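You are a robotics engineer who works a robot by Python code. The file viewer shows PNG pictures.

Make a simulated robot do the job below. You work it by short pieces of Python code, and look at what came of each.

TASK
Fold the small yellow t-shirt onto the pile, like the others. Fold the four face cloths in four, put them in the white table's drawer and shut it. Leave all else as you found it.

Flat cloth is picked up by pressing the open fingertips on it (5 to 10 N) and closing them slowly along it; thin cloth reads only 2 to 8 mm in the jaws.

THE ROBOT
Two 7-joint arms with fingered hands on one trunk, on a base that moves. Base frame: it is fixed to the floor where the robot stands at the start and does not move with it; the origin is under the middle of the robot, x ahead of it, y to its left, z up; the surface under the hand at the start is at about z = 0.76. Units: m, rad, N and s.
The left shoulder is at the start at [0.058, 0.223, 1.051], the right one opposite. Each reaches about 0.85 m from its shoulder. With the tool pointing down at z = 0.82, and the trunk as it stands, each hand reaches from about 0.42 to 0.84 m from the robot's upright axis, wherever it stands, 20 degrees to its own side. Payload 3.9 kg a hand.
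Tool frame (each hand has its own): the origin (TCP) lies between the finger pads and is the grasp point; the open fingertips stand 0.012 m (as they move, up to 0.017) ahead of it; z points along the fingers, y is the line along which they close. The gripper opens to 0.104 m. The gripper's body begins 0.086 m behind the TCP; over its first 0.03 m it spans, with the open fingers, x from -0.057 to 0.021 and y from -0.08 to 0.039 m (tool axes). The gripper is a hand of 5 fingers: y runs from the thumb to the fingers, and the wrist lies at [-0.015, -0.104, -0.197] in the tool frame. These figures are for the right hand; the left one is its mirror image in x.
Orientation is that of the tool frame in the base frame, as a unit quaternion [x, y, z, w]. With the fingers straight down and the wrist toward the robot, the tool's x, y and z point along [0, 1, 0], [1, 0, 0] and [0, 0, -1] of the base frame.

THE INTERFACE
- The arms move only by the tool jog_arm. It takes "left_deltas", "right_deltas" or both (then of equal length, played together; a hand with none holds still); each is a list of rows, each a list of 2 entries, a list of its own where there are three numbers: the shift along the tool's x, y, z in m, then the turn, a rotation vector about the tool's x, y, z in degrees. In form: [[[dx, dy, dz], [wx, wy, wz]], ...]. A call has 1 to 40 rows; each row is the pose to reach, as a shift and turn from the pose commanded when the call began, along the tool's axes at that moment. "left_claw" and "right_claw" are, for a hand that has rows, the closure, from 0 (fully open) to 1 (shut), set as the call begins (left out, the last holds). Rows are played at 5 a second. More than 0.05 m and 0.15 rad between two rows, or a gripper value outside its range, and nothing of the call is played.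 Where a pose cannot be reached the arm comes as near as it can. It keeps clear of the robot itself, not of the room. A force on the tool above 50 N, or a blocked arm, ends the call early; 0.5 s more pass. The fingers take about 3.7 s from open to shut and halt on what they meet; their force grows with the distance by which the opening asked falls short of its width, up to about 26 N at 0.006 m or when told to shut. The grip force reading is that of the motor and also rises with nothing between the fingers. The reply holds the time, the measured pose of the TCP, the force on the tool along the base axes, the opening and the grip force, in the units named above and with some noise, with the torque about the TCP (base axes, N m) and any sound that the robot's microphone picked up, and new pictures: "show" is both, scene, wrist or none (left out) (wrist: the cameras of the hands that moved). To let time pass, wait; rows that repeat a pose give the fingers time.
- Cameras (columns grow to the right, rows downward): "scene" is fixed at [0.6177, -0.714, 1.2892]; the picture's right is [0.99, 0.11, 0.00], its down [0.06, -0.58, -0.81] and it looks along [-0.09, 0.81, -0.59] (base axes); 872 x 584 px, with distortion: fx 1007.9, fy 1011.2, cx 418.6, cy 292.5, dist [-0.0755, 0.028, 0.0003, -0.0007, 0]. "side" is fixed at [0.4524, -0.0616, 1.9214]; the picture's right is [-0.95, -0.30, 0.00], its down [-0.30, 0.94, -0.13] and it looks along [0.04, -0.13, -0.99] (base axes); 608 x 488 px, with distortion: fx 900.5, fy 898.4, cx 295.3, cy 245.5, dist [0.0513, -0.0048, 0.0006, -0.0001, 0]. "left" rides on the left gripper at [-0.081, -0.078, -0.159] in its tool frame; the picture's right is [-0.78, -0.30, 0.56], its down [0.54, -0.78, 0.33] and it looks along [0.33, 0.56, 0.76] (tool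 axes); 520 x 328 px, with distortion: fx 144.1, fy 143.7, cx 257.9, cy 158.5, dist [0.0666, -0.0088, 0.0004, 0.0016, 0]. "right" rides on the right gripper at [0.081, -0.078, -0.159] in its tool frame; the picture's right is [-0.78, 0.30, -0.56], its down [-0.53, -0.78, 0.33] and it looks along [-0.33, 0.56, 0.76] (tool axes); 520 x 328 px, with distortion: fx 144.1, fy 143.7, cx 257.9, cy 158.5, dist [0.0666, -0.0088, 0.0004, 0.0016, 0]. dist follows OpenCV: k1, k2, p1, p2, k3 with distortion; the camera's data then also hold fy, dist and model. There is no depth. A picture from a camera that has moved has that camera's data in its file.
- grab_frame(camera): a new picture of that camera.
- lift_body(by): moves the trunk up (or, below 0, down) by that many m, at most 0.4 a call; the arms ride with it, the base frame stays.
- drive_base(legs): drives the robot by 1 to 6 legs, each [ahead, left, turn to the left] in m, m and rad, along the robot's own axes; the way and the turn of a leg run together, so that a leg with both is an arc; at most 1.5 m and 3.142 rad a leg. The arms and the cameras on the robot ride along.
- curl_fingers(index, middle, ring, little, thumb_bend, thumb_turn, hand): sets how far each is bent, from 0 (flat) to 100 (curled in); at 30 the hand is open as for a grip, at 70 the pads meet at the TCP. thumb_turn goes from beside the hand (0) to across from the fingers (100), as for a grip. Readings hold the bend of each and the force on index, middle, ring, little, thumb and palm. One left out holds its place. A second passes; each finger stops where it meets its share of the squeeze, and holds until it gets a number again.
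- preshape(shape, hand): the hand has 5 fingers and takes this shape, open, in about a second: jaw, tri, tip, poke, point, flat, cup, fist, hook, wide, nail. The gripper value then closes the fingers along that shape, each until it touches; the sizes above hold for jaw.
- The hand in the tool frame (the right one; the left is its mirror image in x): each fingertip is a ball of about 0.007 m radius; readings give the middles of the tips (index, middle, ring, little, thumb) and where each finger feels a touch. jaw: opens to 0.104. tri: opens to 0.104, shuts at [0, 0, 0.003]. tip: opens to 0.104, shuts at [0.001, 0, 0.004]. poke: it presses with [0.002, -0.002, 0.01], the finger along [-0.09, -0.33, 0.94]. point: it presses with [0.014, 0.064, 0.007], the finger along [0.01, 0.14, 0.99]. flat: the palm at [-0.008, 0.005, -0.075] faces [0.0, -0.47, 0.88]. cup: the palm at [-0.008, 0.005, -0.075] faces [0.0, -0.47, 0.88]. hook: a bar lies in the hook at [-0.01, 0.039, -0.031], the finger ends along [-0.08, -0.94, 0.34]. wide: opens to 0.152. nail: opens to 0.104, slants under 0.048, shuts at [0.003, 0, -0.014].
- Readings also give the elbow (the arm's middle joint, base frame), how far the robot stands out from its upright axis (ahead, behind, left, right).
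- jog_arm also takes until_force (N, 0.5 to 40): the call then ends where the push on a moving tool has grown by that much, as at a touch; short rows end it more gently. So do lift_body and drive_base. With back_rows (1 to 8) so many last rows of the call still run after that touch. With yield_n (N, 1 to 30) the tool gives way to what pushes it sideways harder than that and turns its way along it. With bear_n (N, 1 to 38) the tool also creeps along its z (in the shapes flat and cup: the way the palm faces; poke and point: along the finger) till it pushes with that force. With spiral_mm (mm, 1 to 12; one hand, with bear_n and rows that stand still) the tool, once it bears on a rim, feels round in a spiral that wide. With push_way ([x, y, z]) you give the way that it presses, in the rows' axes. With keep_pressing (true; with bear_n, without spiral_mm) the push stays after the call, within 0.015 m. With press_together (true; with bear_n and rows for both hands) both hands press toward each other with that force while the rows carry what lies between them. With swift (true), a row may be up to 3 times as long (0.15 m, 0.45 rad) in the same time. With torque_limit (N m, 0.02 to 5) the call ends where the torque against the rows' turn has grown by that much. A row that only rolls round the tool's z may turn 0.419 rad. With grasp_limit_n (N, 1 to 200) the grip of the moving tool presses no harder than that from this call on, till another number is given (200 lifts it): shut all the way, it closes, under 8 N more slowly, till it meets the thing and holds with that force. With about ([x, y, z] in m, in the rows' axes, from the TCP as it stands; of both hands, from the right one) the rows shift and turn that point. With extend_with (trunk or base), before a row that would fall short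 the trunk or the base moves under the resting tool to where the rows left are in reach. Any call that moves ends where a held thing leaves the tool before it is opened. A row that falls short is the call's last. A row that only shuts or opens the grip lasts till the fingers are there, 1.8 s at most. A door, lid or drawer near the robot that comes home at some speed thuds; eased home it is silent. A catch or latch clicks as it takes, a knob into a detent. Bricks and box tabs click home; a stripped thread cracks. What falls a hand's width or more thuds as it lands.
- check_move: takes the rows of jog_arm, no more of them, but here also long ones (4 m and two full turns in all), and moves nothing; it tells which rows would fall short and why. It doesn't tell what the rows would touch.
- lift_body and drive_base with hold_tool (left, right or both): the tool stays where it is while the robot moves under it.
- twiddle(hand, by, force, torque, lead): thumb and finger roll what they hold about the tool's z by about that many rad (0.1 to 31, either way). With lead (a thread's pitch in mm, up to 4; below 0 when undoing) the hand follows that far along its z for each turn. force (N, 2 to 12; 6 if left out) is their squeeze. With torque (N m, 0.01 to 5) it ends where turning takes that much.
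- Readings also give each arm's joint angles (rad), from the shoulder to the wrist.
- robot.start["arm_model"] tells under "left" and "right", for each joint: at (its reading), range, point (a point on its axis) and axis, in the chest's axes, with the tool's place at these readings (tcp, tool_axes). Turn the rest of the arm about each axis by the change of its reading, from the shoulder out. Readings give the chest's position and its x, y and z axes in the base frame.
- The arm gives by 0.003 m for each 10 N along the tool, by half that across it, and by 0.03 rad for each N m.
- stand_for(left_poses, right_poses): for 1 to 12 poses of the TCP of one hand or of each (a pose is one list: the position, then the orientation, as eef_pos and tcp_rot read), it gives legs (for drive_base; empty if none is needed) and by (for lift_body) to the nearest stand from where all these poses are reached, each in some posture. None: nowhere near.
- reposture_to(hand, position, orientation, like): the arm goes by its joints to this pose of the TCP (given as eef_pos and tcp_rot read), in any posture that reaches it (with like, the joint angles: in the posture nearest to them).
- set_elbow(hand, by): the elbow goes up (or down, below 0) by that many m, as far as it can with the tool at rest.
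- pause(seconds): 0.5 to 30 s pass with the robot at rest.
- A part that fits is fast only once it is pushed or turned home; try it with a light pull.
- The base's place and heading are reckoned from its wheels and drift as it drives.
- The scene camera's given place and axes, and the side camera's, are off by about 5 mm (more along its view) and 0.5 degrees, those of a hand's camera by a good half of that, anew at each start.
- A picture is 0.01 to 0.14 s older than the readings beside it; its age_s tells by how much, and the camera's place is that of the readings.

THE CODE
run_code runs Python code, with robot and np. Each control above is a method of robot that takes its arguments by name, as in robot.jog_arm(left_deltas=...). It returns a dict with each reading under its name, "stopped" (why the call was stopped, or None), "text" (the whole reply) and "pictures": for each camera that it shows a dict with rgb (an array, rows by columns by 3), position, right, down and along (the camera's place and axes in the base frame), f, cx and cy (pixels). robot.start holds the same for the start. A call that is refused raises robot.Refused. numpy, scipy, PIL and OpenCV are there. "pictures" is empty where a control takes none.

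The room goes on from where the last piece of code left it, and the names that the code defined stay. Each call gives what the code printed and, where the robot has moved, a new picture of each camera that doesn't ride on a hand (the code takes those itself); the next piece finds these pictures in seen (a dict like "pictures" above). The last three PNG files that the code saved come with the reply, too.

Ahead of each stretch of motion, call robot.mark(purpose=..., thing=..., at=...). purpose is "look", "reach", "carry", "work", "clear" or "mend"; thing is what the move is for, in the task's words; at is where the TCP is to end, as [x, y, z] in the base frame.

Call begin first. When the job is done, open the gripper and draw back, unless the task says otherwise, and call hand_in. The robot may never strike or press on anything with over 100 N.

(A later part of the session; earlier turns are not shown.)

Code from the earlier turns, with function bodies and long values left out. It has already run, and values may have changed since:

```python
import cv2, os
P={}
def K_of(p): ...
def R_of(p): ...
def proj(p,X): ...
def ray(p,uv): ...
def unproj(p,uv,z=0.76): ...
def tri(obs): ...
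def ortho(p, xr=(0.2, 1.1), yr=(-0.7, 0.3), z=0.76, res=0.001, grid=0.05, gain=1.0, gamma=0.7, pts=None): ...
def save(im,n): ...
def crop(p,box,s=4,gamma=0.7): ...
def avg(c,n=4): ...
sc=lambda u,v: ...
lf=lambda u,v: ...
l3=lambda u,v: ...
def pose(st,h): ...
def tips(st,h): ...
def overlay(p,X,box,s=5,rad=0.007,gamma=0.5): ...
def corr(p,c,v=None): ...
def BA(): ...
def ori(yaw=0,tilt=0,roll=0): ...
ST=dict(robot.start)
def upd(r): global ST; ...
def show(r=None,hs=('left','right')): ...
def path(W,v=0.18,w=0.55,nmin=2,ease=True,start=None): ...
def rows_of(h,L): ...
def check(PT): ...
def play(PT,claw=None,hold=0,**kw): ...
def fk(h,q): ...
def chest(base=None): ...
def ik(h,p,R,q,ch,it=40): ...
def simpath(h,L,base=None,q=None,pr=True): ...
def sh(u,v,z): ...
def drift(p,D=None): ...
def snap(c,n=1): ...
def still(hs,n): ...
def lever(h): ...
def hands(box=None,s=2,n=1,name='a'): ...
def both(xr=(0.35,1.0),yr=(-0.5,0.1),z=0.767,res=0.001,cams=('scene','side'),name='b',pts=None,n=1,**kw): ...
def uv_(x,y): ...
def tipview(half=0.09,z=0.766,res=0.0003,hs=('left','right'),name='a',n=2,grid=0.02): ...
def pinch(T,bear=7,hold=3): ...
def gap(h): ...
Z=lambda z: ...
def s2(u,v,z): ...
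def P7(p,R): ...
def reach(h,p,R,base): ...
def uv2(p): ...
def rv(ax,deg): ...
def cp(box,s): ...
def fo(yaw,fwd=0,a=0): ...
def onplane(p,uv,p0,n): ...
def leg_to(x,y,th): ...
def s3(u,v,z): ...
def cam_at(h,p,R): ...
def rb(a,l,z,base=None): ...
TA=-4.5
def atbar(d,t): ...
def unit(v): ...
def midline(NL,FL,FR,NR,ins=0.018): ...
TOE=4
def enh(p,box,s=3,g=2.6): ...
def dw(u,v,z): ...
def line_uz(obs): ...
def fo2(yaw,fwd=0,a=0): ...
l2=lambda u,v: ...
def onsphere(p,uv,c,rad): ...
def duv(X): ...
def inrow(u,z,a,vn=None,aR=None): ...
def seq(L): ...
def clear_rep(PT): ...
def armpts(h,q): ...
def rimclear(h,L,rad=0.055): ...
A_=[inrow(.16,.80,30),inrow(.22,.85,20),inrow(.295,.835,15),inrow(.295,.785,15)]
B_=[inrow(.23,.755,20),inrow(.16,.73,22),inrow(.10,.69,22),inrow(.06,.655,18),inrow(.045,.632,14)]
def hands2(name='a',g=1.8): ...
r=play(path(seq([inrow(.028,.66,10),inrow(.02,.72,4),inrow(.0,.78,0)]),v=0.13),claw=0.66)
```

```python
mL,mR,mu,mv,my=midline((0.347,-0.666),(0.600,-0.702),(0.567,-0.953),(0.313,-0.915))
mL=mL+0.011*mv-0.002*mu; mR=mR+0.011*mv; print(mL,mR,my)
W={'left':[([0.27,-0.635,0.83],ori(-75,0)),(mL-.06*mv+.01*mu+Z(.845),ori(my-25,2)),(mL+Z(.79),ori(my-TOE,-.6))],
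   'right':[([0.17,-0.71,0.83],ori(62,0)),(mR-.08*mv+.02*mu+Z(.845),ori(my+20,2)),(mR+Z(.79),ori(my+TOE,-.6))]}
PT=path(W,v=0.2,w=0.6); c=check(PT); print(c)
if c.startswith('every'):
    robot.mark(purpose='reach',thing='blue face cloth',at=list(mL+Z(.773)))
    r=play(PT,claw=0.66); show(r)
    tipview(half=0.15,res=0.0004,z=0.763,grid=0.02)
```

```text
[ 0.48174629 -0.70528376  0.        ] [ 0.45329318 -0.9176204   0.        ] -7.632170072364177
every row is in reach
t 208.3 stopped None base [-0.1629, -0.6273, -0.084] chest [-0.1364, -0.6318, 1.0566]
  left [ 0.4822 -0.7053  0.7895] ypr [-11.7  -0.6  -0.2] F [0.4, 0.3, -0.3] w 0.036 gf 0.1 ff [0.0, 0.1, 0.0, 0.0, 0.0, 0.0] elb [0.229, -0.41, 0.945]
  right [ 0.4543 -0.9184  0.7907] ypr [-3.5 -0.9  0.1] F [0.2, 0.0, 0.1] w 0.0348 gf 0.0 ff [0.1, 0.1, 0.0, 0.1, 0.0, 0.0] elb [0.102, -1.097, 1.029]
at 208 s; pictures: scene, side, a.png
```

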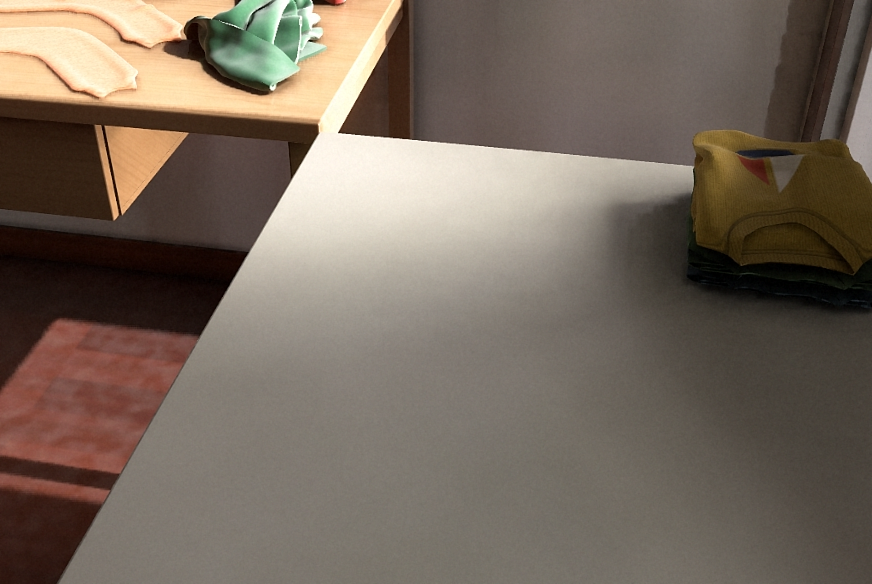

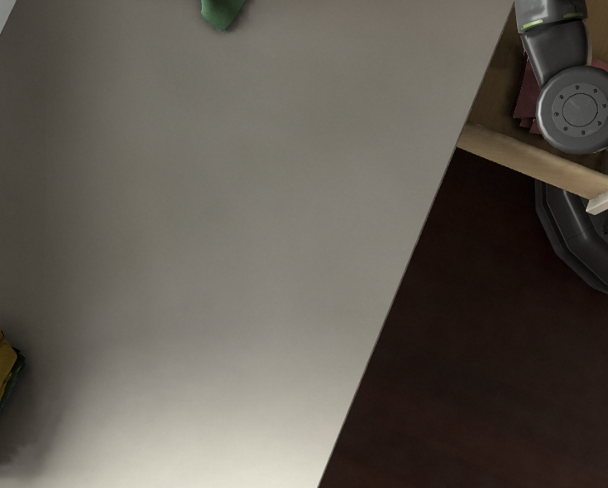

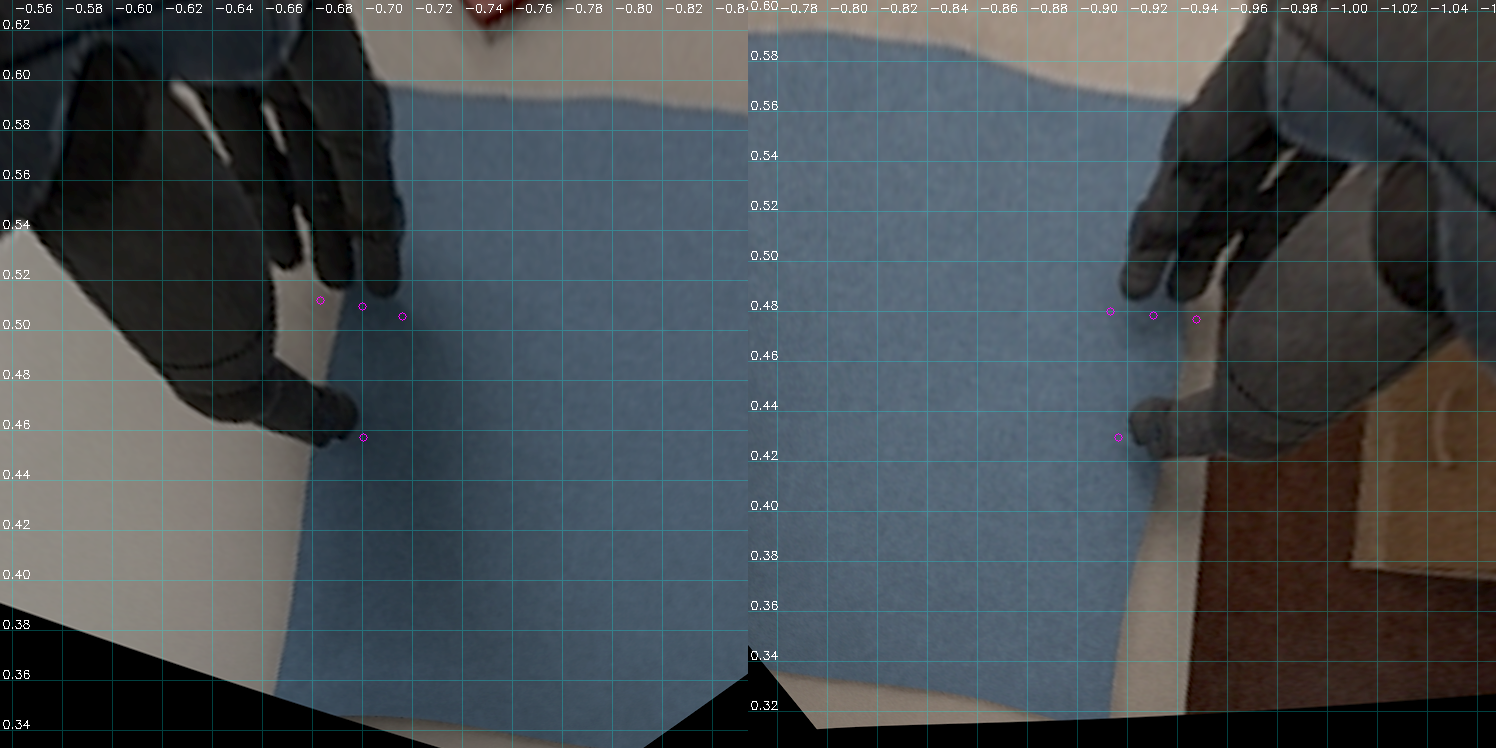

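```python
def two(u,v,z,tilt,sp,yaw=None):
    yaw=TA if yaw is None else yaw
    return {'left':(dw(u+sp/2,v,z),ori(yaw-TOE,tilt)),'right':(dw(u-sp/2,v,z),ori(yaw+TOE,tilt))}
def halve(name,uc,lift_first=True):
    pl,pr=pose(ST,'left')[0],pose(ST,'right')[0]; sp=np.linalg.norm((pl-pr)[:2])-0.003
    cur={h:pose(ST,h) for h in('left','right')}
    up=lambda z,t:{h:(np.r_[cur[h][0][:2],z]+(0.001*unit(pr-pl)*(1 if h=='left' else -1)),cur[h][1]) for h in cur}
    L=[up(.815,2),up(.868,6),two(uc,.235,.897,14,sp),two(uc,.205,.868,20,sp),two(uc,.152,.835,25,sp),two(uc,.104,.802,28,sp),two(uc,.072,.782,29,sp)]
    return L,sp
pinch({'left':(mL+Z(.7745),ori(my-TOE,-.6)),'right':(mR+Z(.7745),ori(my+TOE,-.6))}); print(gap('left'),gap('right'))
if min(gap('left'),gap('right'))>0.004:
    uc=-0.06; L,sp=halve('blue',uc); print(check(path(seq(L))))
    robot.mark(purpose='work',thing='blue face cloth',at=list(L[-1]['left'][0]))
    r=play(path(seq(L[:3]),v=0.11)); show(r); print(gap('left'),gap('right'))
    hands(n=1,name='b')
    if min(ST['left_gripper_force'],ST['right_gripper_force'])>15:
        r=play(path(seq(L[3:]),v=0.09)); show(r)
hands(n=1)
```

```text
t 210.3 stopped None base [-0.1629, -0.6273, -0.084] chest [-0.1385, -0.6313, 1.0566]
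  left [ 0.482  -0.7051  0.7739] ypr [-11.6  -0.4   0.3] F [-0.1, 1.5, 8.0] w 0.035 gf 0.0 ff [0.1, 0.1, 0.0, 0.0, 0.0, 0.0] elb [0.227, -0.412, 0.937]
  right [ 0.4542 -0.9177  0.7743] ypr [-4.  -0.1  0.1] F [-0.3, -1.6, 8.2] w 0.0348 gf 0.1 ff [0.1, 0.1, 0.1, 0.1, 0.0, 0.1] elb [0.103, -1.096, 1.019]
[array([-0.003,  0.009, -0.001]), array([-0.005, -0.004,  0.001])]
t 214.1 stopped None base [-0.1629, -0.6273, -0.084] chest [-0.1386, -0.6312, 1.0567]
  left [ 0.4811 -0.7058  0.7744] ypr [-11.8  -0.3   0.1] F [1.0, -0.8, 6.1] w 0.0 gf 25.7 ff [0.1, 0.0, 0.1, 0.0, 0.0, 0.0] elb [0.226, -0.412, 0.937]
  right [ 0.4536 -0.9166  0.7743] ypr [-3.9 -0.2  0.3] F [-2.1, 1.2, 8.2] w 0.0 gf 25.9 ff [0.0, 0.0, 0.0, 0.0, 0.0, 0.0] elb [0.103, -1.096, 1.018]
0.0153 0.015
every row is in reach
t 216.9 stopped None base [-0.1629, -0.6273, -0.084] chest [-0.1362, -0.6309, 1.057]
  left [ 0.5346 -0.6172  0.8924] ypr [-8.2 13.6 -0.2] F [0.1, 0.4, -0.2] w 0.0 gf 26.4 ff [0.0, 0.0, 0.0, 0.0, 0.0, 0.1] elb [0.228, -0.337, 0.973]
  right [ 0.5174 -0.8268  0.8915] ypr [-0.3 13.6 -0.6] F [0.1, -0.1, -0.1] w 0.0 gf 26.4 ff [0.1, 0.0, 0.0, 0.1, 0.1, 0.0] elb [0.147, -1.048, 1.056]
0.0153 0.0146
t 221.0 stopped None base [-0.1629, -0.6273, -0.084] chest [-0.1377, -0.6308, 1.0567]
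  left [ 0.3713 -0.6048  0.7816] ypr [-8.7 28.8  0.5] F [0.6, 0.2, 0.3] w 0.0 gf 25.2 ff [0.0, 0.0, 0.1, 0.0, 0.0, 0.0] elb [0.15, -0.264, 0.87]
  right [ 0.355  -0.8137  0.7825] ypr [-0.5 29.2  0.3] F [0.1, -0.4, 0.2] w 0.0 gf 25.7 ff [0.1, 0.0, 0.0, 0.1, 0.0, 0.1] elb [0.071, -1.109, 0.964]
at 221 s; pictures: scene, side, b.png, a.png
```

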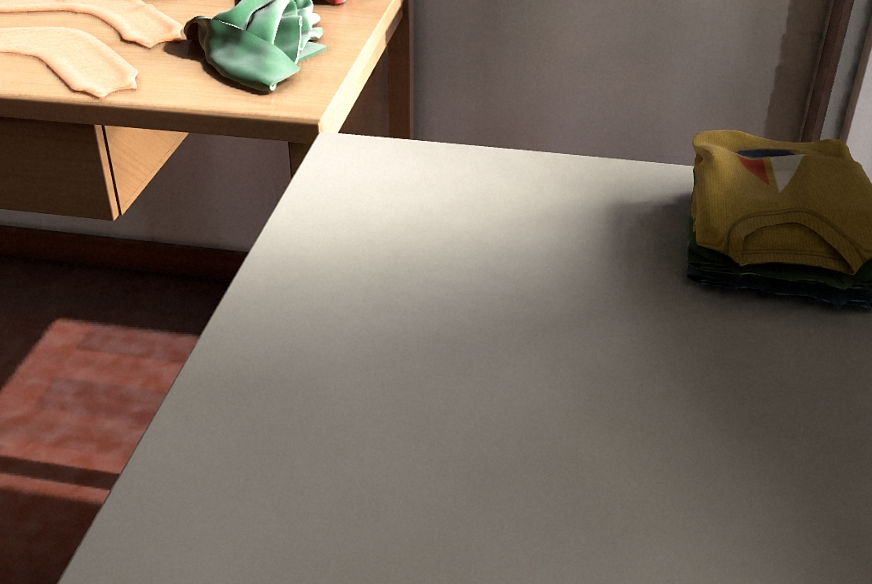

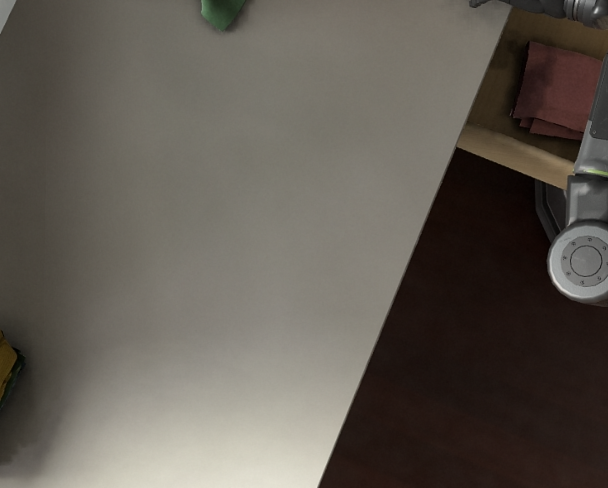

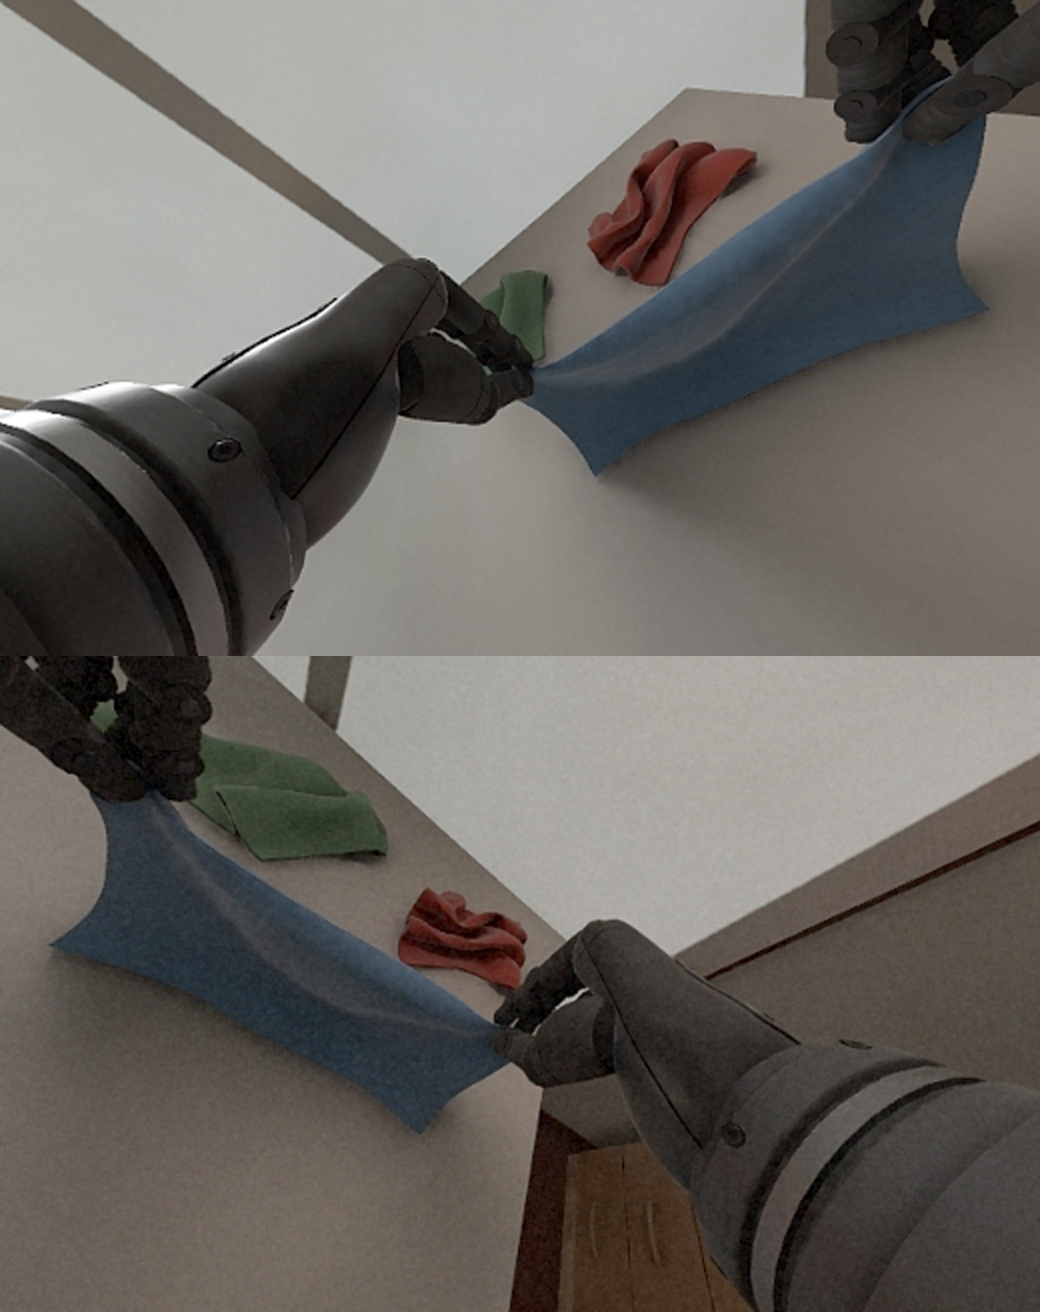

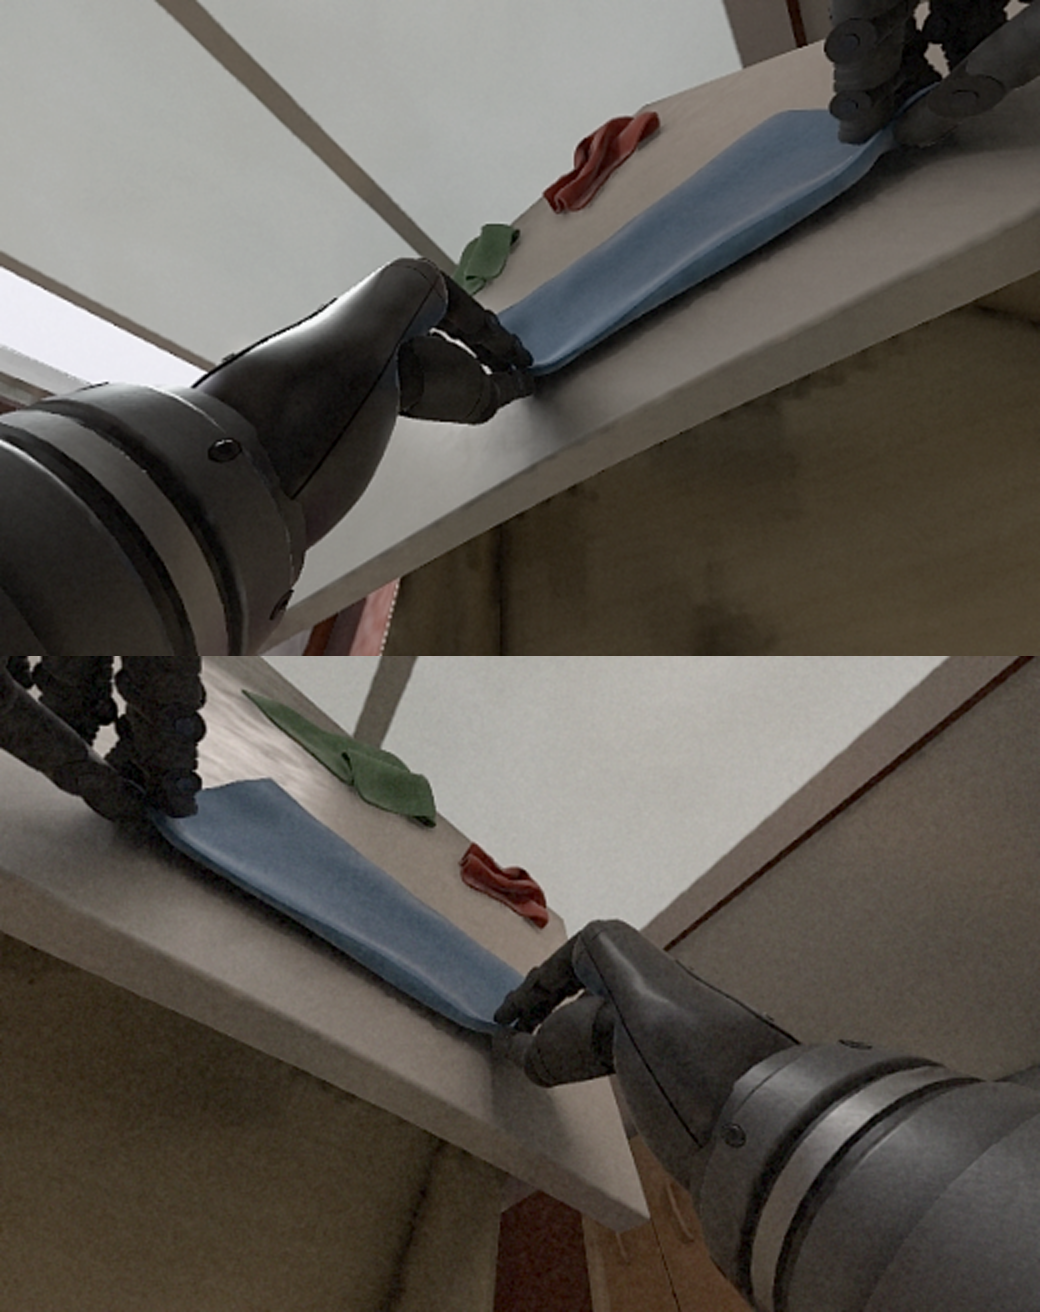

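```python
def letgo1(name,uc,sp):
    robot.mark(purpose='clear',thing=name,at=list(dw(uc+.08,.12,.865)))
    r=play(path(seq([two(uc,.068,.790,27,sp)]),nmin=4,ease=False),claw=0.74)
    e={'left':(dw(uc+sp/2-.02,.12,.865),ori(TA-30,8)),'right':(dw(uc-sp/2+.02,.07,.865),ori(TA+30,8))}
    r=play(path(seq([two(uc,.062,.812,23,sp),e]),v=0.12),claw=0.67); show(r)
letgo1('blue face cloth',uc,sp)
hands(n=1)
both(xr=(0.3,0.54),yr=(-0.88,-0.54),z=0.766,res=0.0004,cams=('left','right'),grid=0.02,n=3,gain=1.5)
```

```text
t 225.1 stopped None base [-0.1629, -0.6273, -0.084] chest [-0.1374, -0.6309, 1.0574]
  left [ 0.4179 -0.6305  0.8642] ypr [-34.6   8.2  -0.5] F [0.3, 0.3, 0.0] w 0.0336 gf 0.1 ff [0.0, 0.1, 0.0, 0.1, 0.1, 0.0] elb [0.202, -0.274, 0.96]
  right [ 0.3545 -0.7943  0.864 ] ypr [25.7  8.1  0.2] F [0.0, 0.0, 0.1] w 0.0336 gf 0.1 ff [0.0, 0.0, 0.0, 0.0, 0.1, 0.0] elb [0.076, -1.119, 1.055]
at 225 s; pictures: scene, side, a.png, b.png
```

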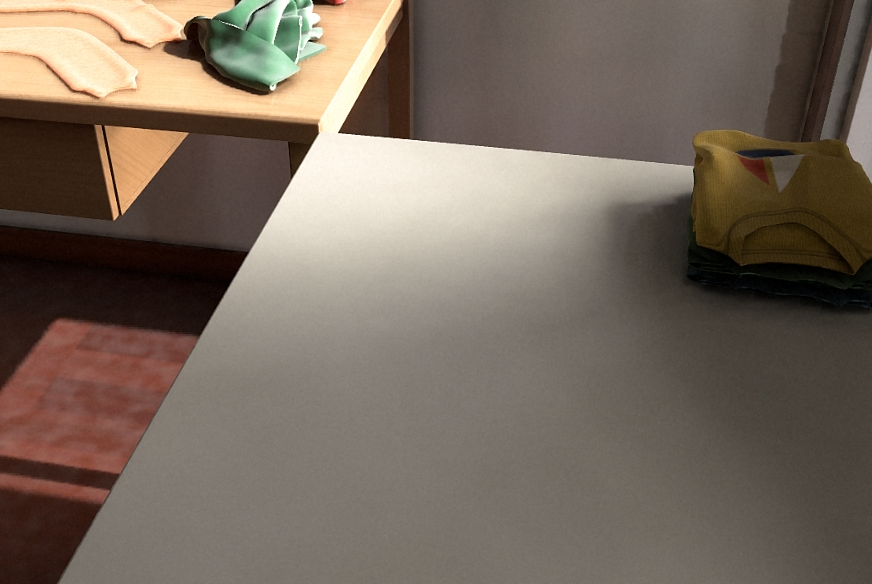

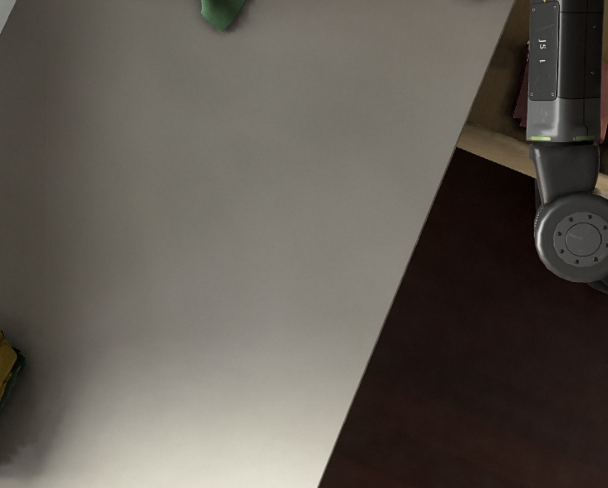

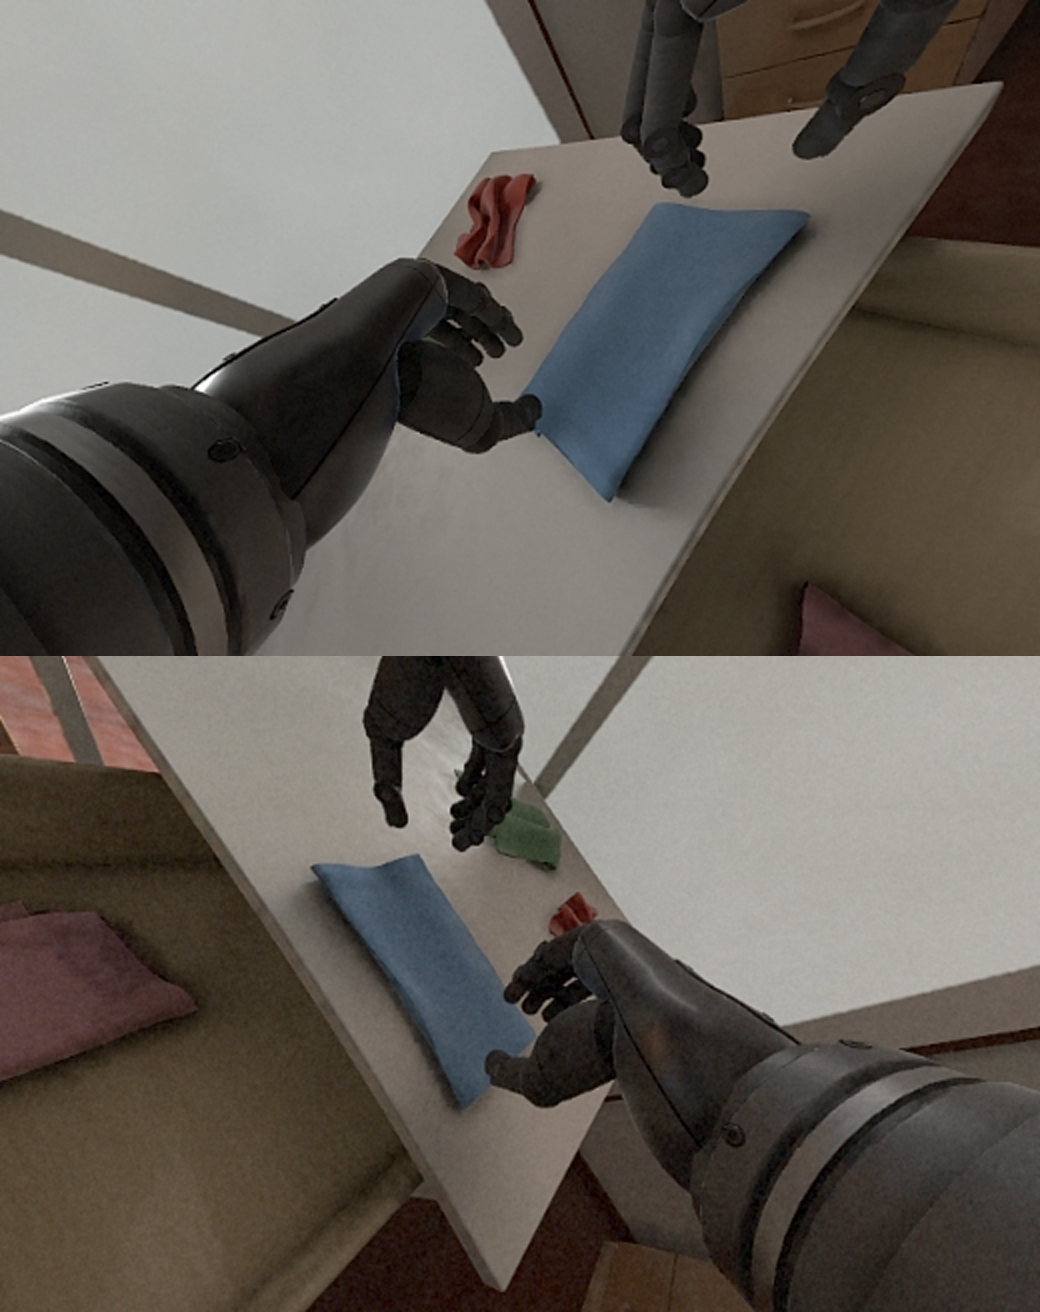

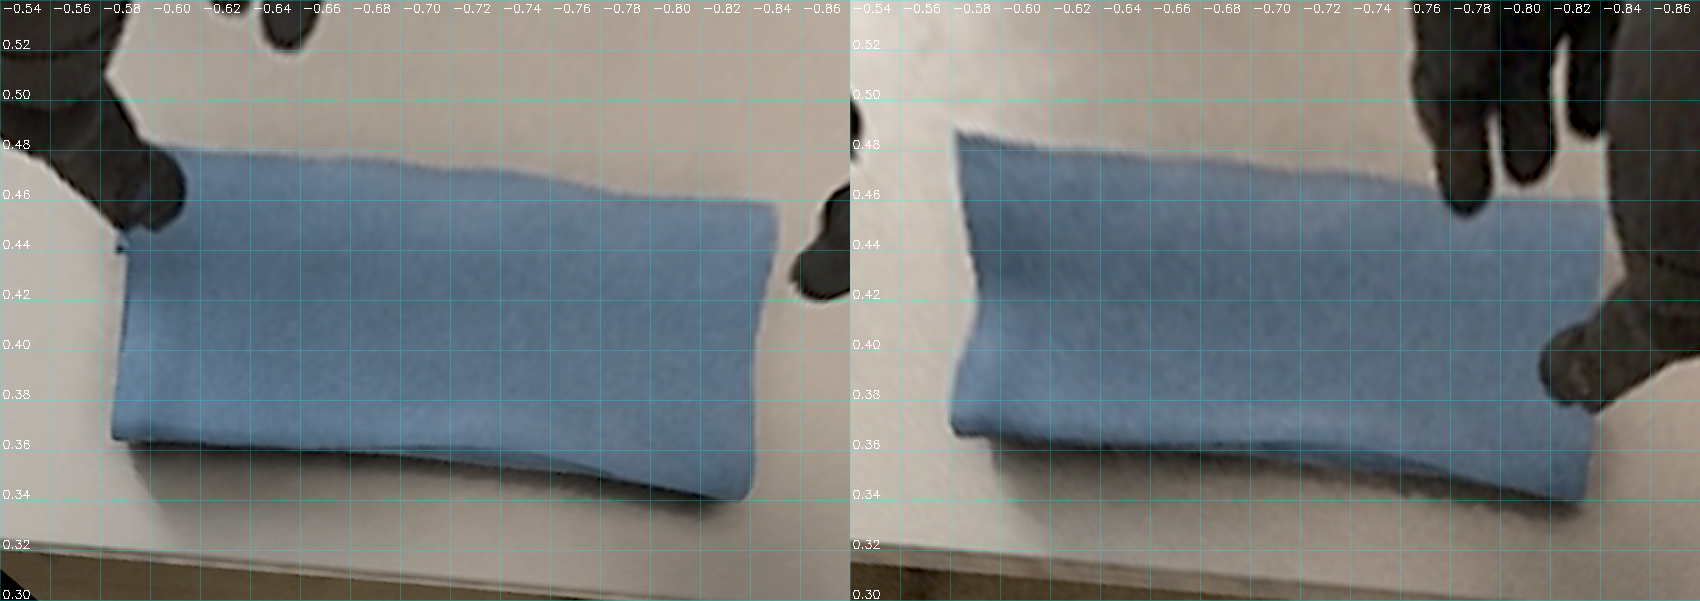

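```python
import time
hands2(name='a')
both(xr=(0.25,0.9),yr=(-1.0,-0.35),z=0.766,res=0.001,cams=('left','right'),name='b',n=3,gain=1.6)
```

```text
at 225 s; pictures: a.png, b.png
```

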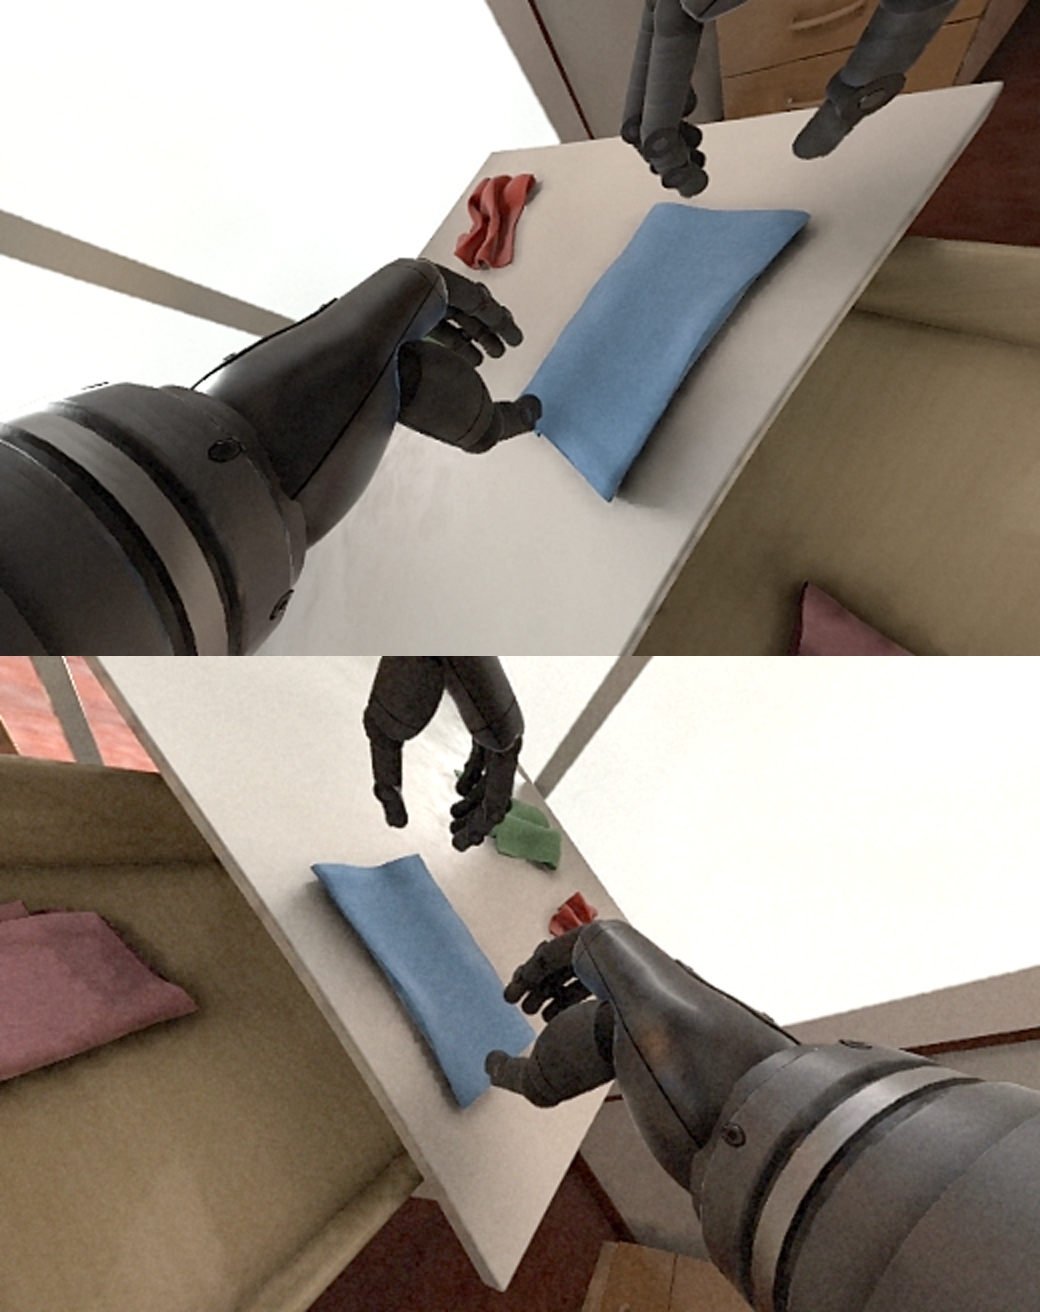

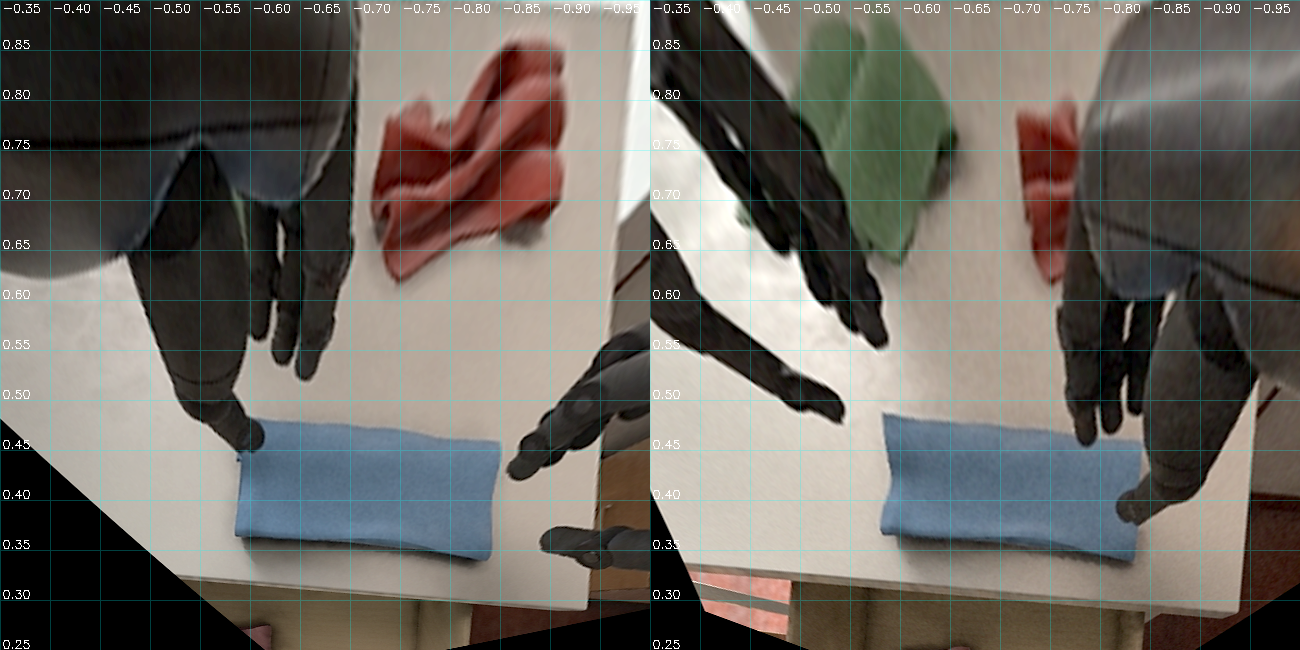

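```python
P['left']=snap('left',12); P['right']=snap('right',12)
a=enh(P['left'],(250,90,420,265),s=6,g=1.8)
b=enh(P['right'],(140,85,280,235),s=7,g=2.0)
save(a,'a'); save(b,'b')
```

```text
at 225 s; pictures: a.png, b.png
```

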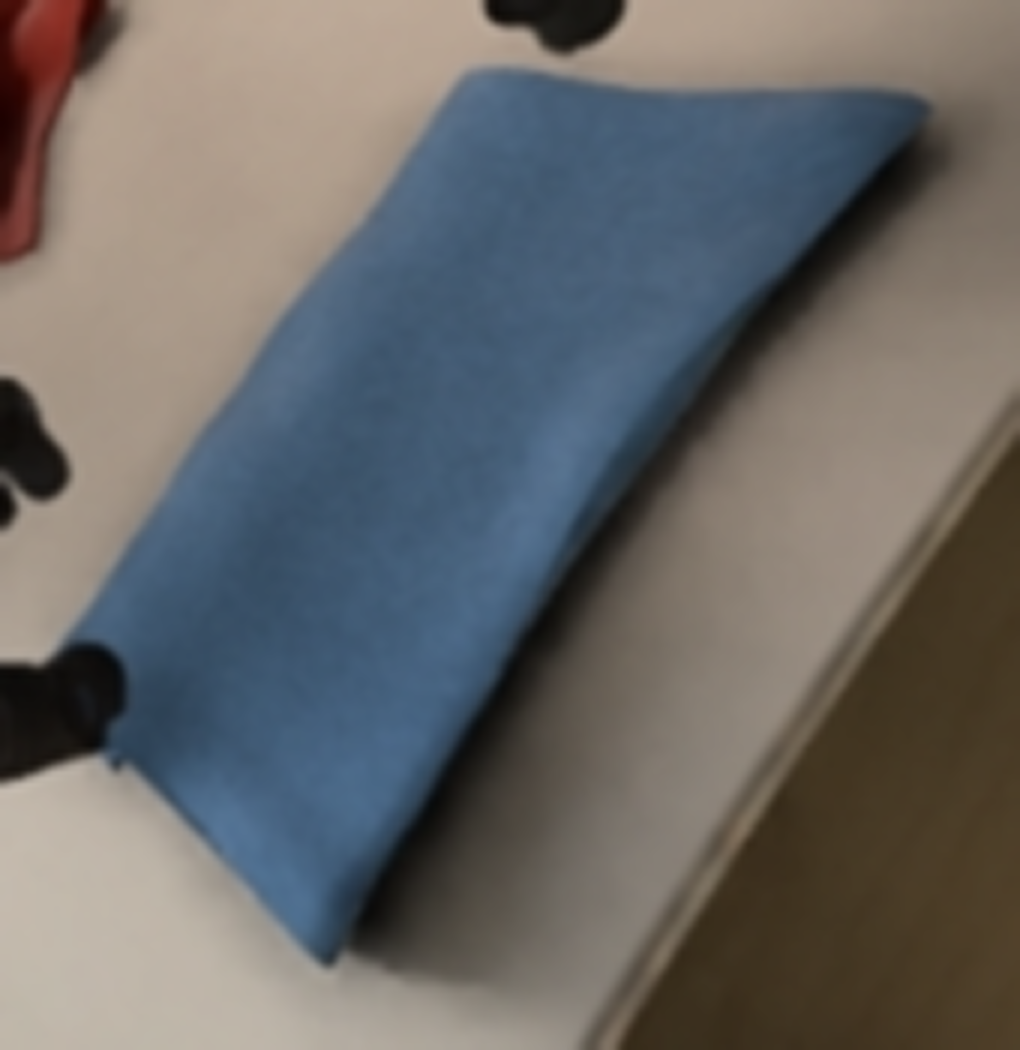

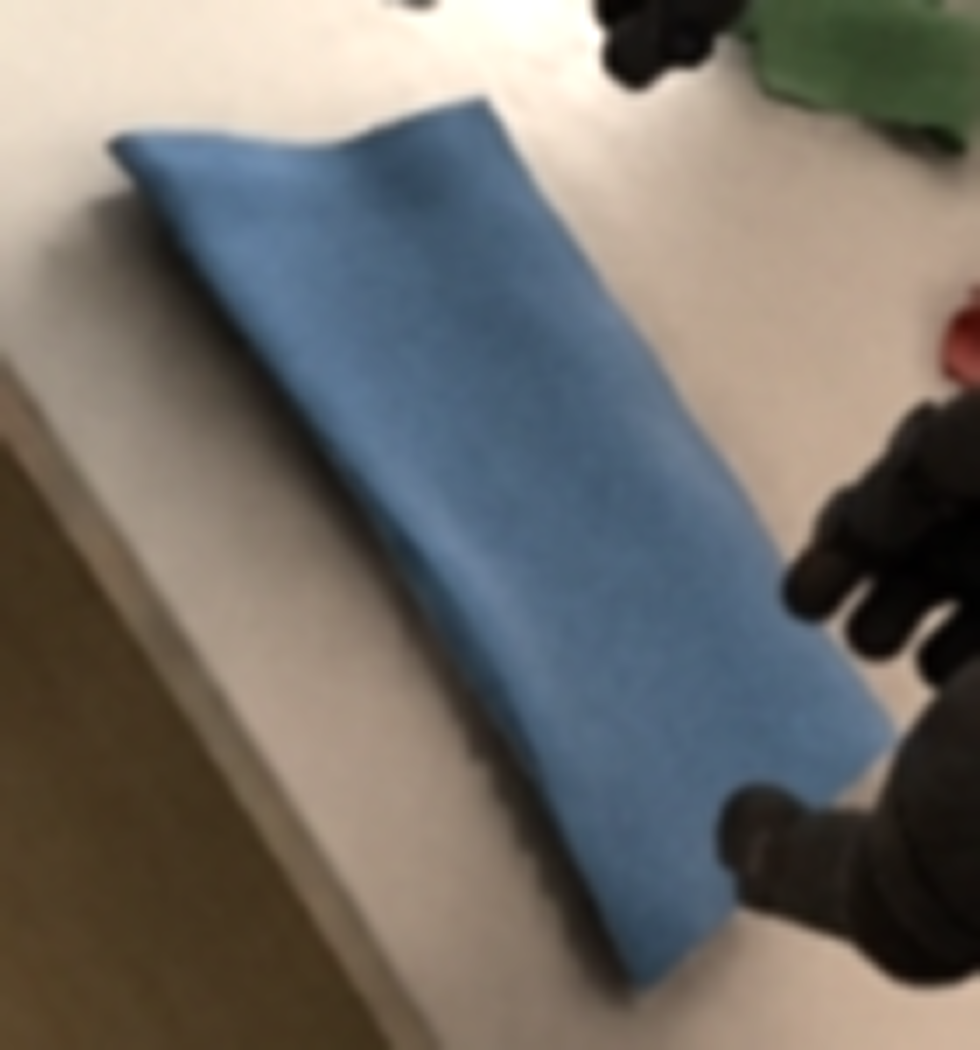

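```python
fl=lambda u,v:np.array([250+(u+.5)/6-.5,90+(v+.5)/6-.5]); fr=lambda u,v:np.array([140+(u+.5)/7-.5,85+(v+.5)/7-.5])
for nm,a,b in [('NL',fl(330,965),fr(110,147)),('NR',fl(932,105),fr(640,995)),('FR',fl(475,70),fr(895,735))]:
    print(nm,tri([(P['left'],a),(P['right'],b)]))
# left edge: polyline in both
def match(pa,A,pb,B):
    Bd=np.vstack([np.linspace(B[i],B[i+1],40) for i in range(len(B)-1)])
    out=[]
    for a in A:
        best=None
        for b in Bd:
            X,e=tri([(pa,a),(pb,b)]); e=np.abs(e).sum()
            if best is None or e<best[0]: best=(e,X)
        out.append(np.r_[best[1],best[0]])
    return np.round(out,4)
A=[fl(*x) for x in[(300,935),(250,885),(200,832),(150,780),(128,762)]]
B=[fr(*x) for x in[(110,147),(150,132),(200,133),(260,140),(330,146),(400,122),(450,106),(485,98)]]
print(match(P['left'],A,P['right'],B))
A=[fl(*x) for x in[(475,70),(520,68),(600,85),(700,92),(800,90),(880,88)]]
B=[fr(*x) for x in[(640,995),(735,908),(835,805),(895,735)]]
print(match(P['left'],A,P['right'],B))
print(unproj(P['left'],np.array([fl(115,770)]),0.764), unproj(P['right'],np.array([fr(485,98)]),0.77),unproj(P['right'],np.array([fr(485,98)]),0.78))
print(P['left']['position'],P['right']['position'])
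```

```text
NL (array([ 0.36304   , -0.5867928 ,  0.77099883]), [array([-0.1, -0.2]), array([-0.2, -0. ])])
NR (array([ 0.33804048, -0.83252662,  0.77035412]), [array([0.7, 0.5]), array([ 0.6, -0.3])])
FR (array([ 0.44460517, -0.83640806,  0.78073574]), [array([0.2, 0.3]), array([ 0.3, -0.1])])
[[ 0.3695 -0.5883  0.7761  0.    ]
 [ 0.3855 -0.589   0.7743  0.    ]
 [ 0.4062 -0.5894  0.768   0.    ]
 [ 0.4276 -0.5909  0.7666  0.    ]
 [ 0.4351 -0.5913  0.7694  0.    ]]
[[ 0.4446 -0.8364  0.7807  0.9   ]
 [ 0.4299 -0.8352  0.7834  0.    ]
 [ 0.4105 -0.8382  0.7719  0.3   ]
 [ 0.3854 -0.8369  0.7708  0.    ]
 [ 0.3631 -0.8342  0.7747  0.    ]
 [ 0.3475 -0.8316  0.7783  0.2   ]]
[[ 0.44089395 -0.58577148  0.764     ]] [[ 0.48284717 -0.5854092   0.77      ]] [[ 0.47232114 -0.5929097   0.78      ]]
[ 0.2900008  -0.63979223  1.00717064] [ 0.22885125 -0.76639829  1.01130286]
at 225 s; pictures: none, as the robot has not moved
```

```python
a=enh(P['right'],(0,90,130,240),s=6,g=2.4)
b=ortho(P['right'],(0.05,0.35),(-0.70,-0.40),0.63,0.00033,grid=0.02,gain=2.0)
save(np.hstack([a[:900],b[:900]]),'a')
P['side']=snap('side',4); P['scene']=snap('scene',4)
save(crop(P['side'],(0,0,608,488),2),'b'); save(crop(P['scene'],(0,0,872,584),1),'c')
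import os; print([f for f in os.listdir('.')][:50])
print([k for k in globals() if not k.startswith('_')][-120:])
```

```text
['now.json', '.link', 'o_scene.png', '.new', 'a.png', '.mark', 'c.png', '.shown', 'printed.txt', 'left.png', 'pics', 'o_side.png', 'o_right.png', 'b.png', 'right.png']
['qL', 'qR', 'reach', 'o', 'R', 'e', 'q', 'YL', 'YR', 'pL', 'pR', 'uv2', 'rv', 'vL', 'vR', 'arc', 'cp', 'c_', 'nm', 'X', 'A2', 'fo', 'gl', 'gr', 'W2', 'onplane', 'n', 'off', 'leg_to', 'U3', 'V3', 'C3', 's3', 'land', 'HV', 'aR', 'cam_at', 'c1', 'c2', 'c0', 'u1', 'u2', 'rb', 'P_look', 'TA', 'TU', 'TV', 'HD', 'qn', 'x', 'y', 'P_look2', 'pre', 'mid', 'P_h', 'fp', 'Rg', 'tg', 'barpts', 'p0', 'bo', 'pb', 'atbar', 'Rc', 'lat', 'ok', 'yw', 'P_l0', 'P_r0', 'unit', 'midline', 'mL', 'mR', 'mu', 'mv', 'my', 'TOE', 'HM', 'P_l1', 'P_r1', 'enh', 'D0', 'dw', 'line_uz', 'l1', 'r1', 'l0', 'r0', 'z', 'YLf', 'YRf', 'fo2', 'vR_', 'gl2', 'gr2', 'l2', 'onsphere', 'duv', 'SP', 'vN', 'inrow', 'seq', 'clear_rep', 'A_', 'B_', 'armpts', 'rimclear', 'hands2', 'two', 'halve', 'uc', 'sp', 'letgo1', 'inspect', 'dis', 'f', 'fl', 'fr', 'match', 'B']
at 225 s; pictures: a.png, b.png, c.png
```

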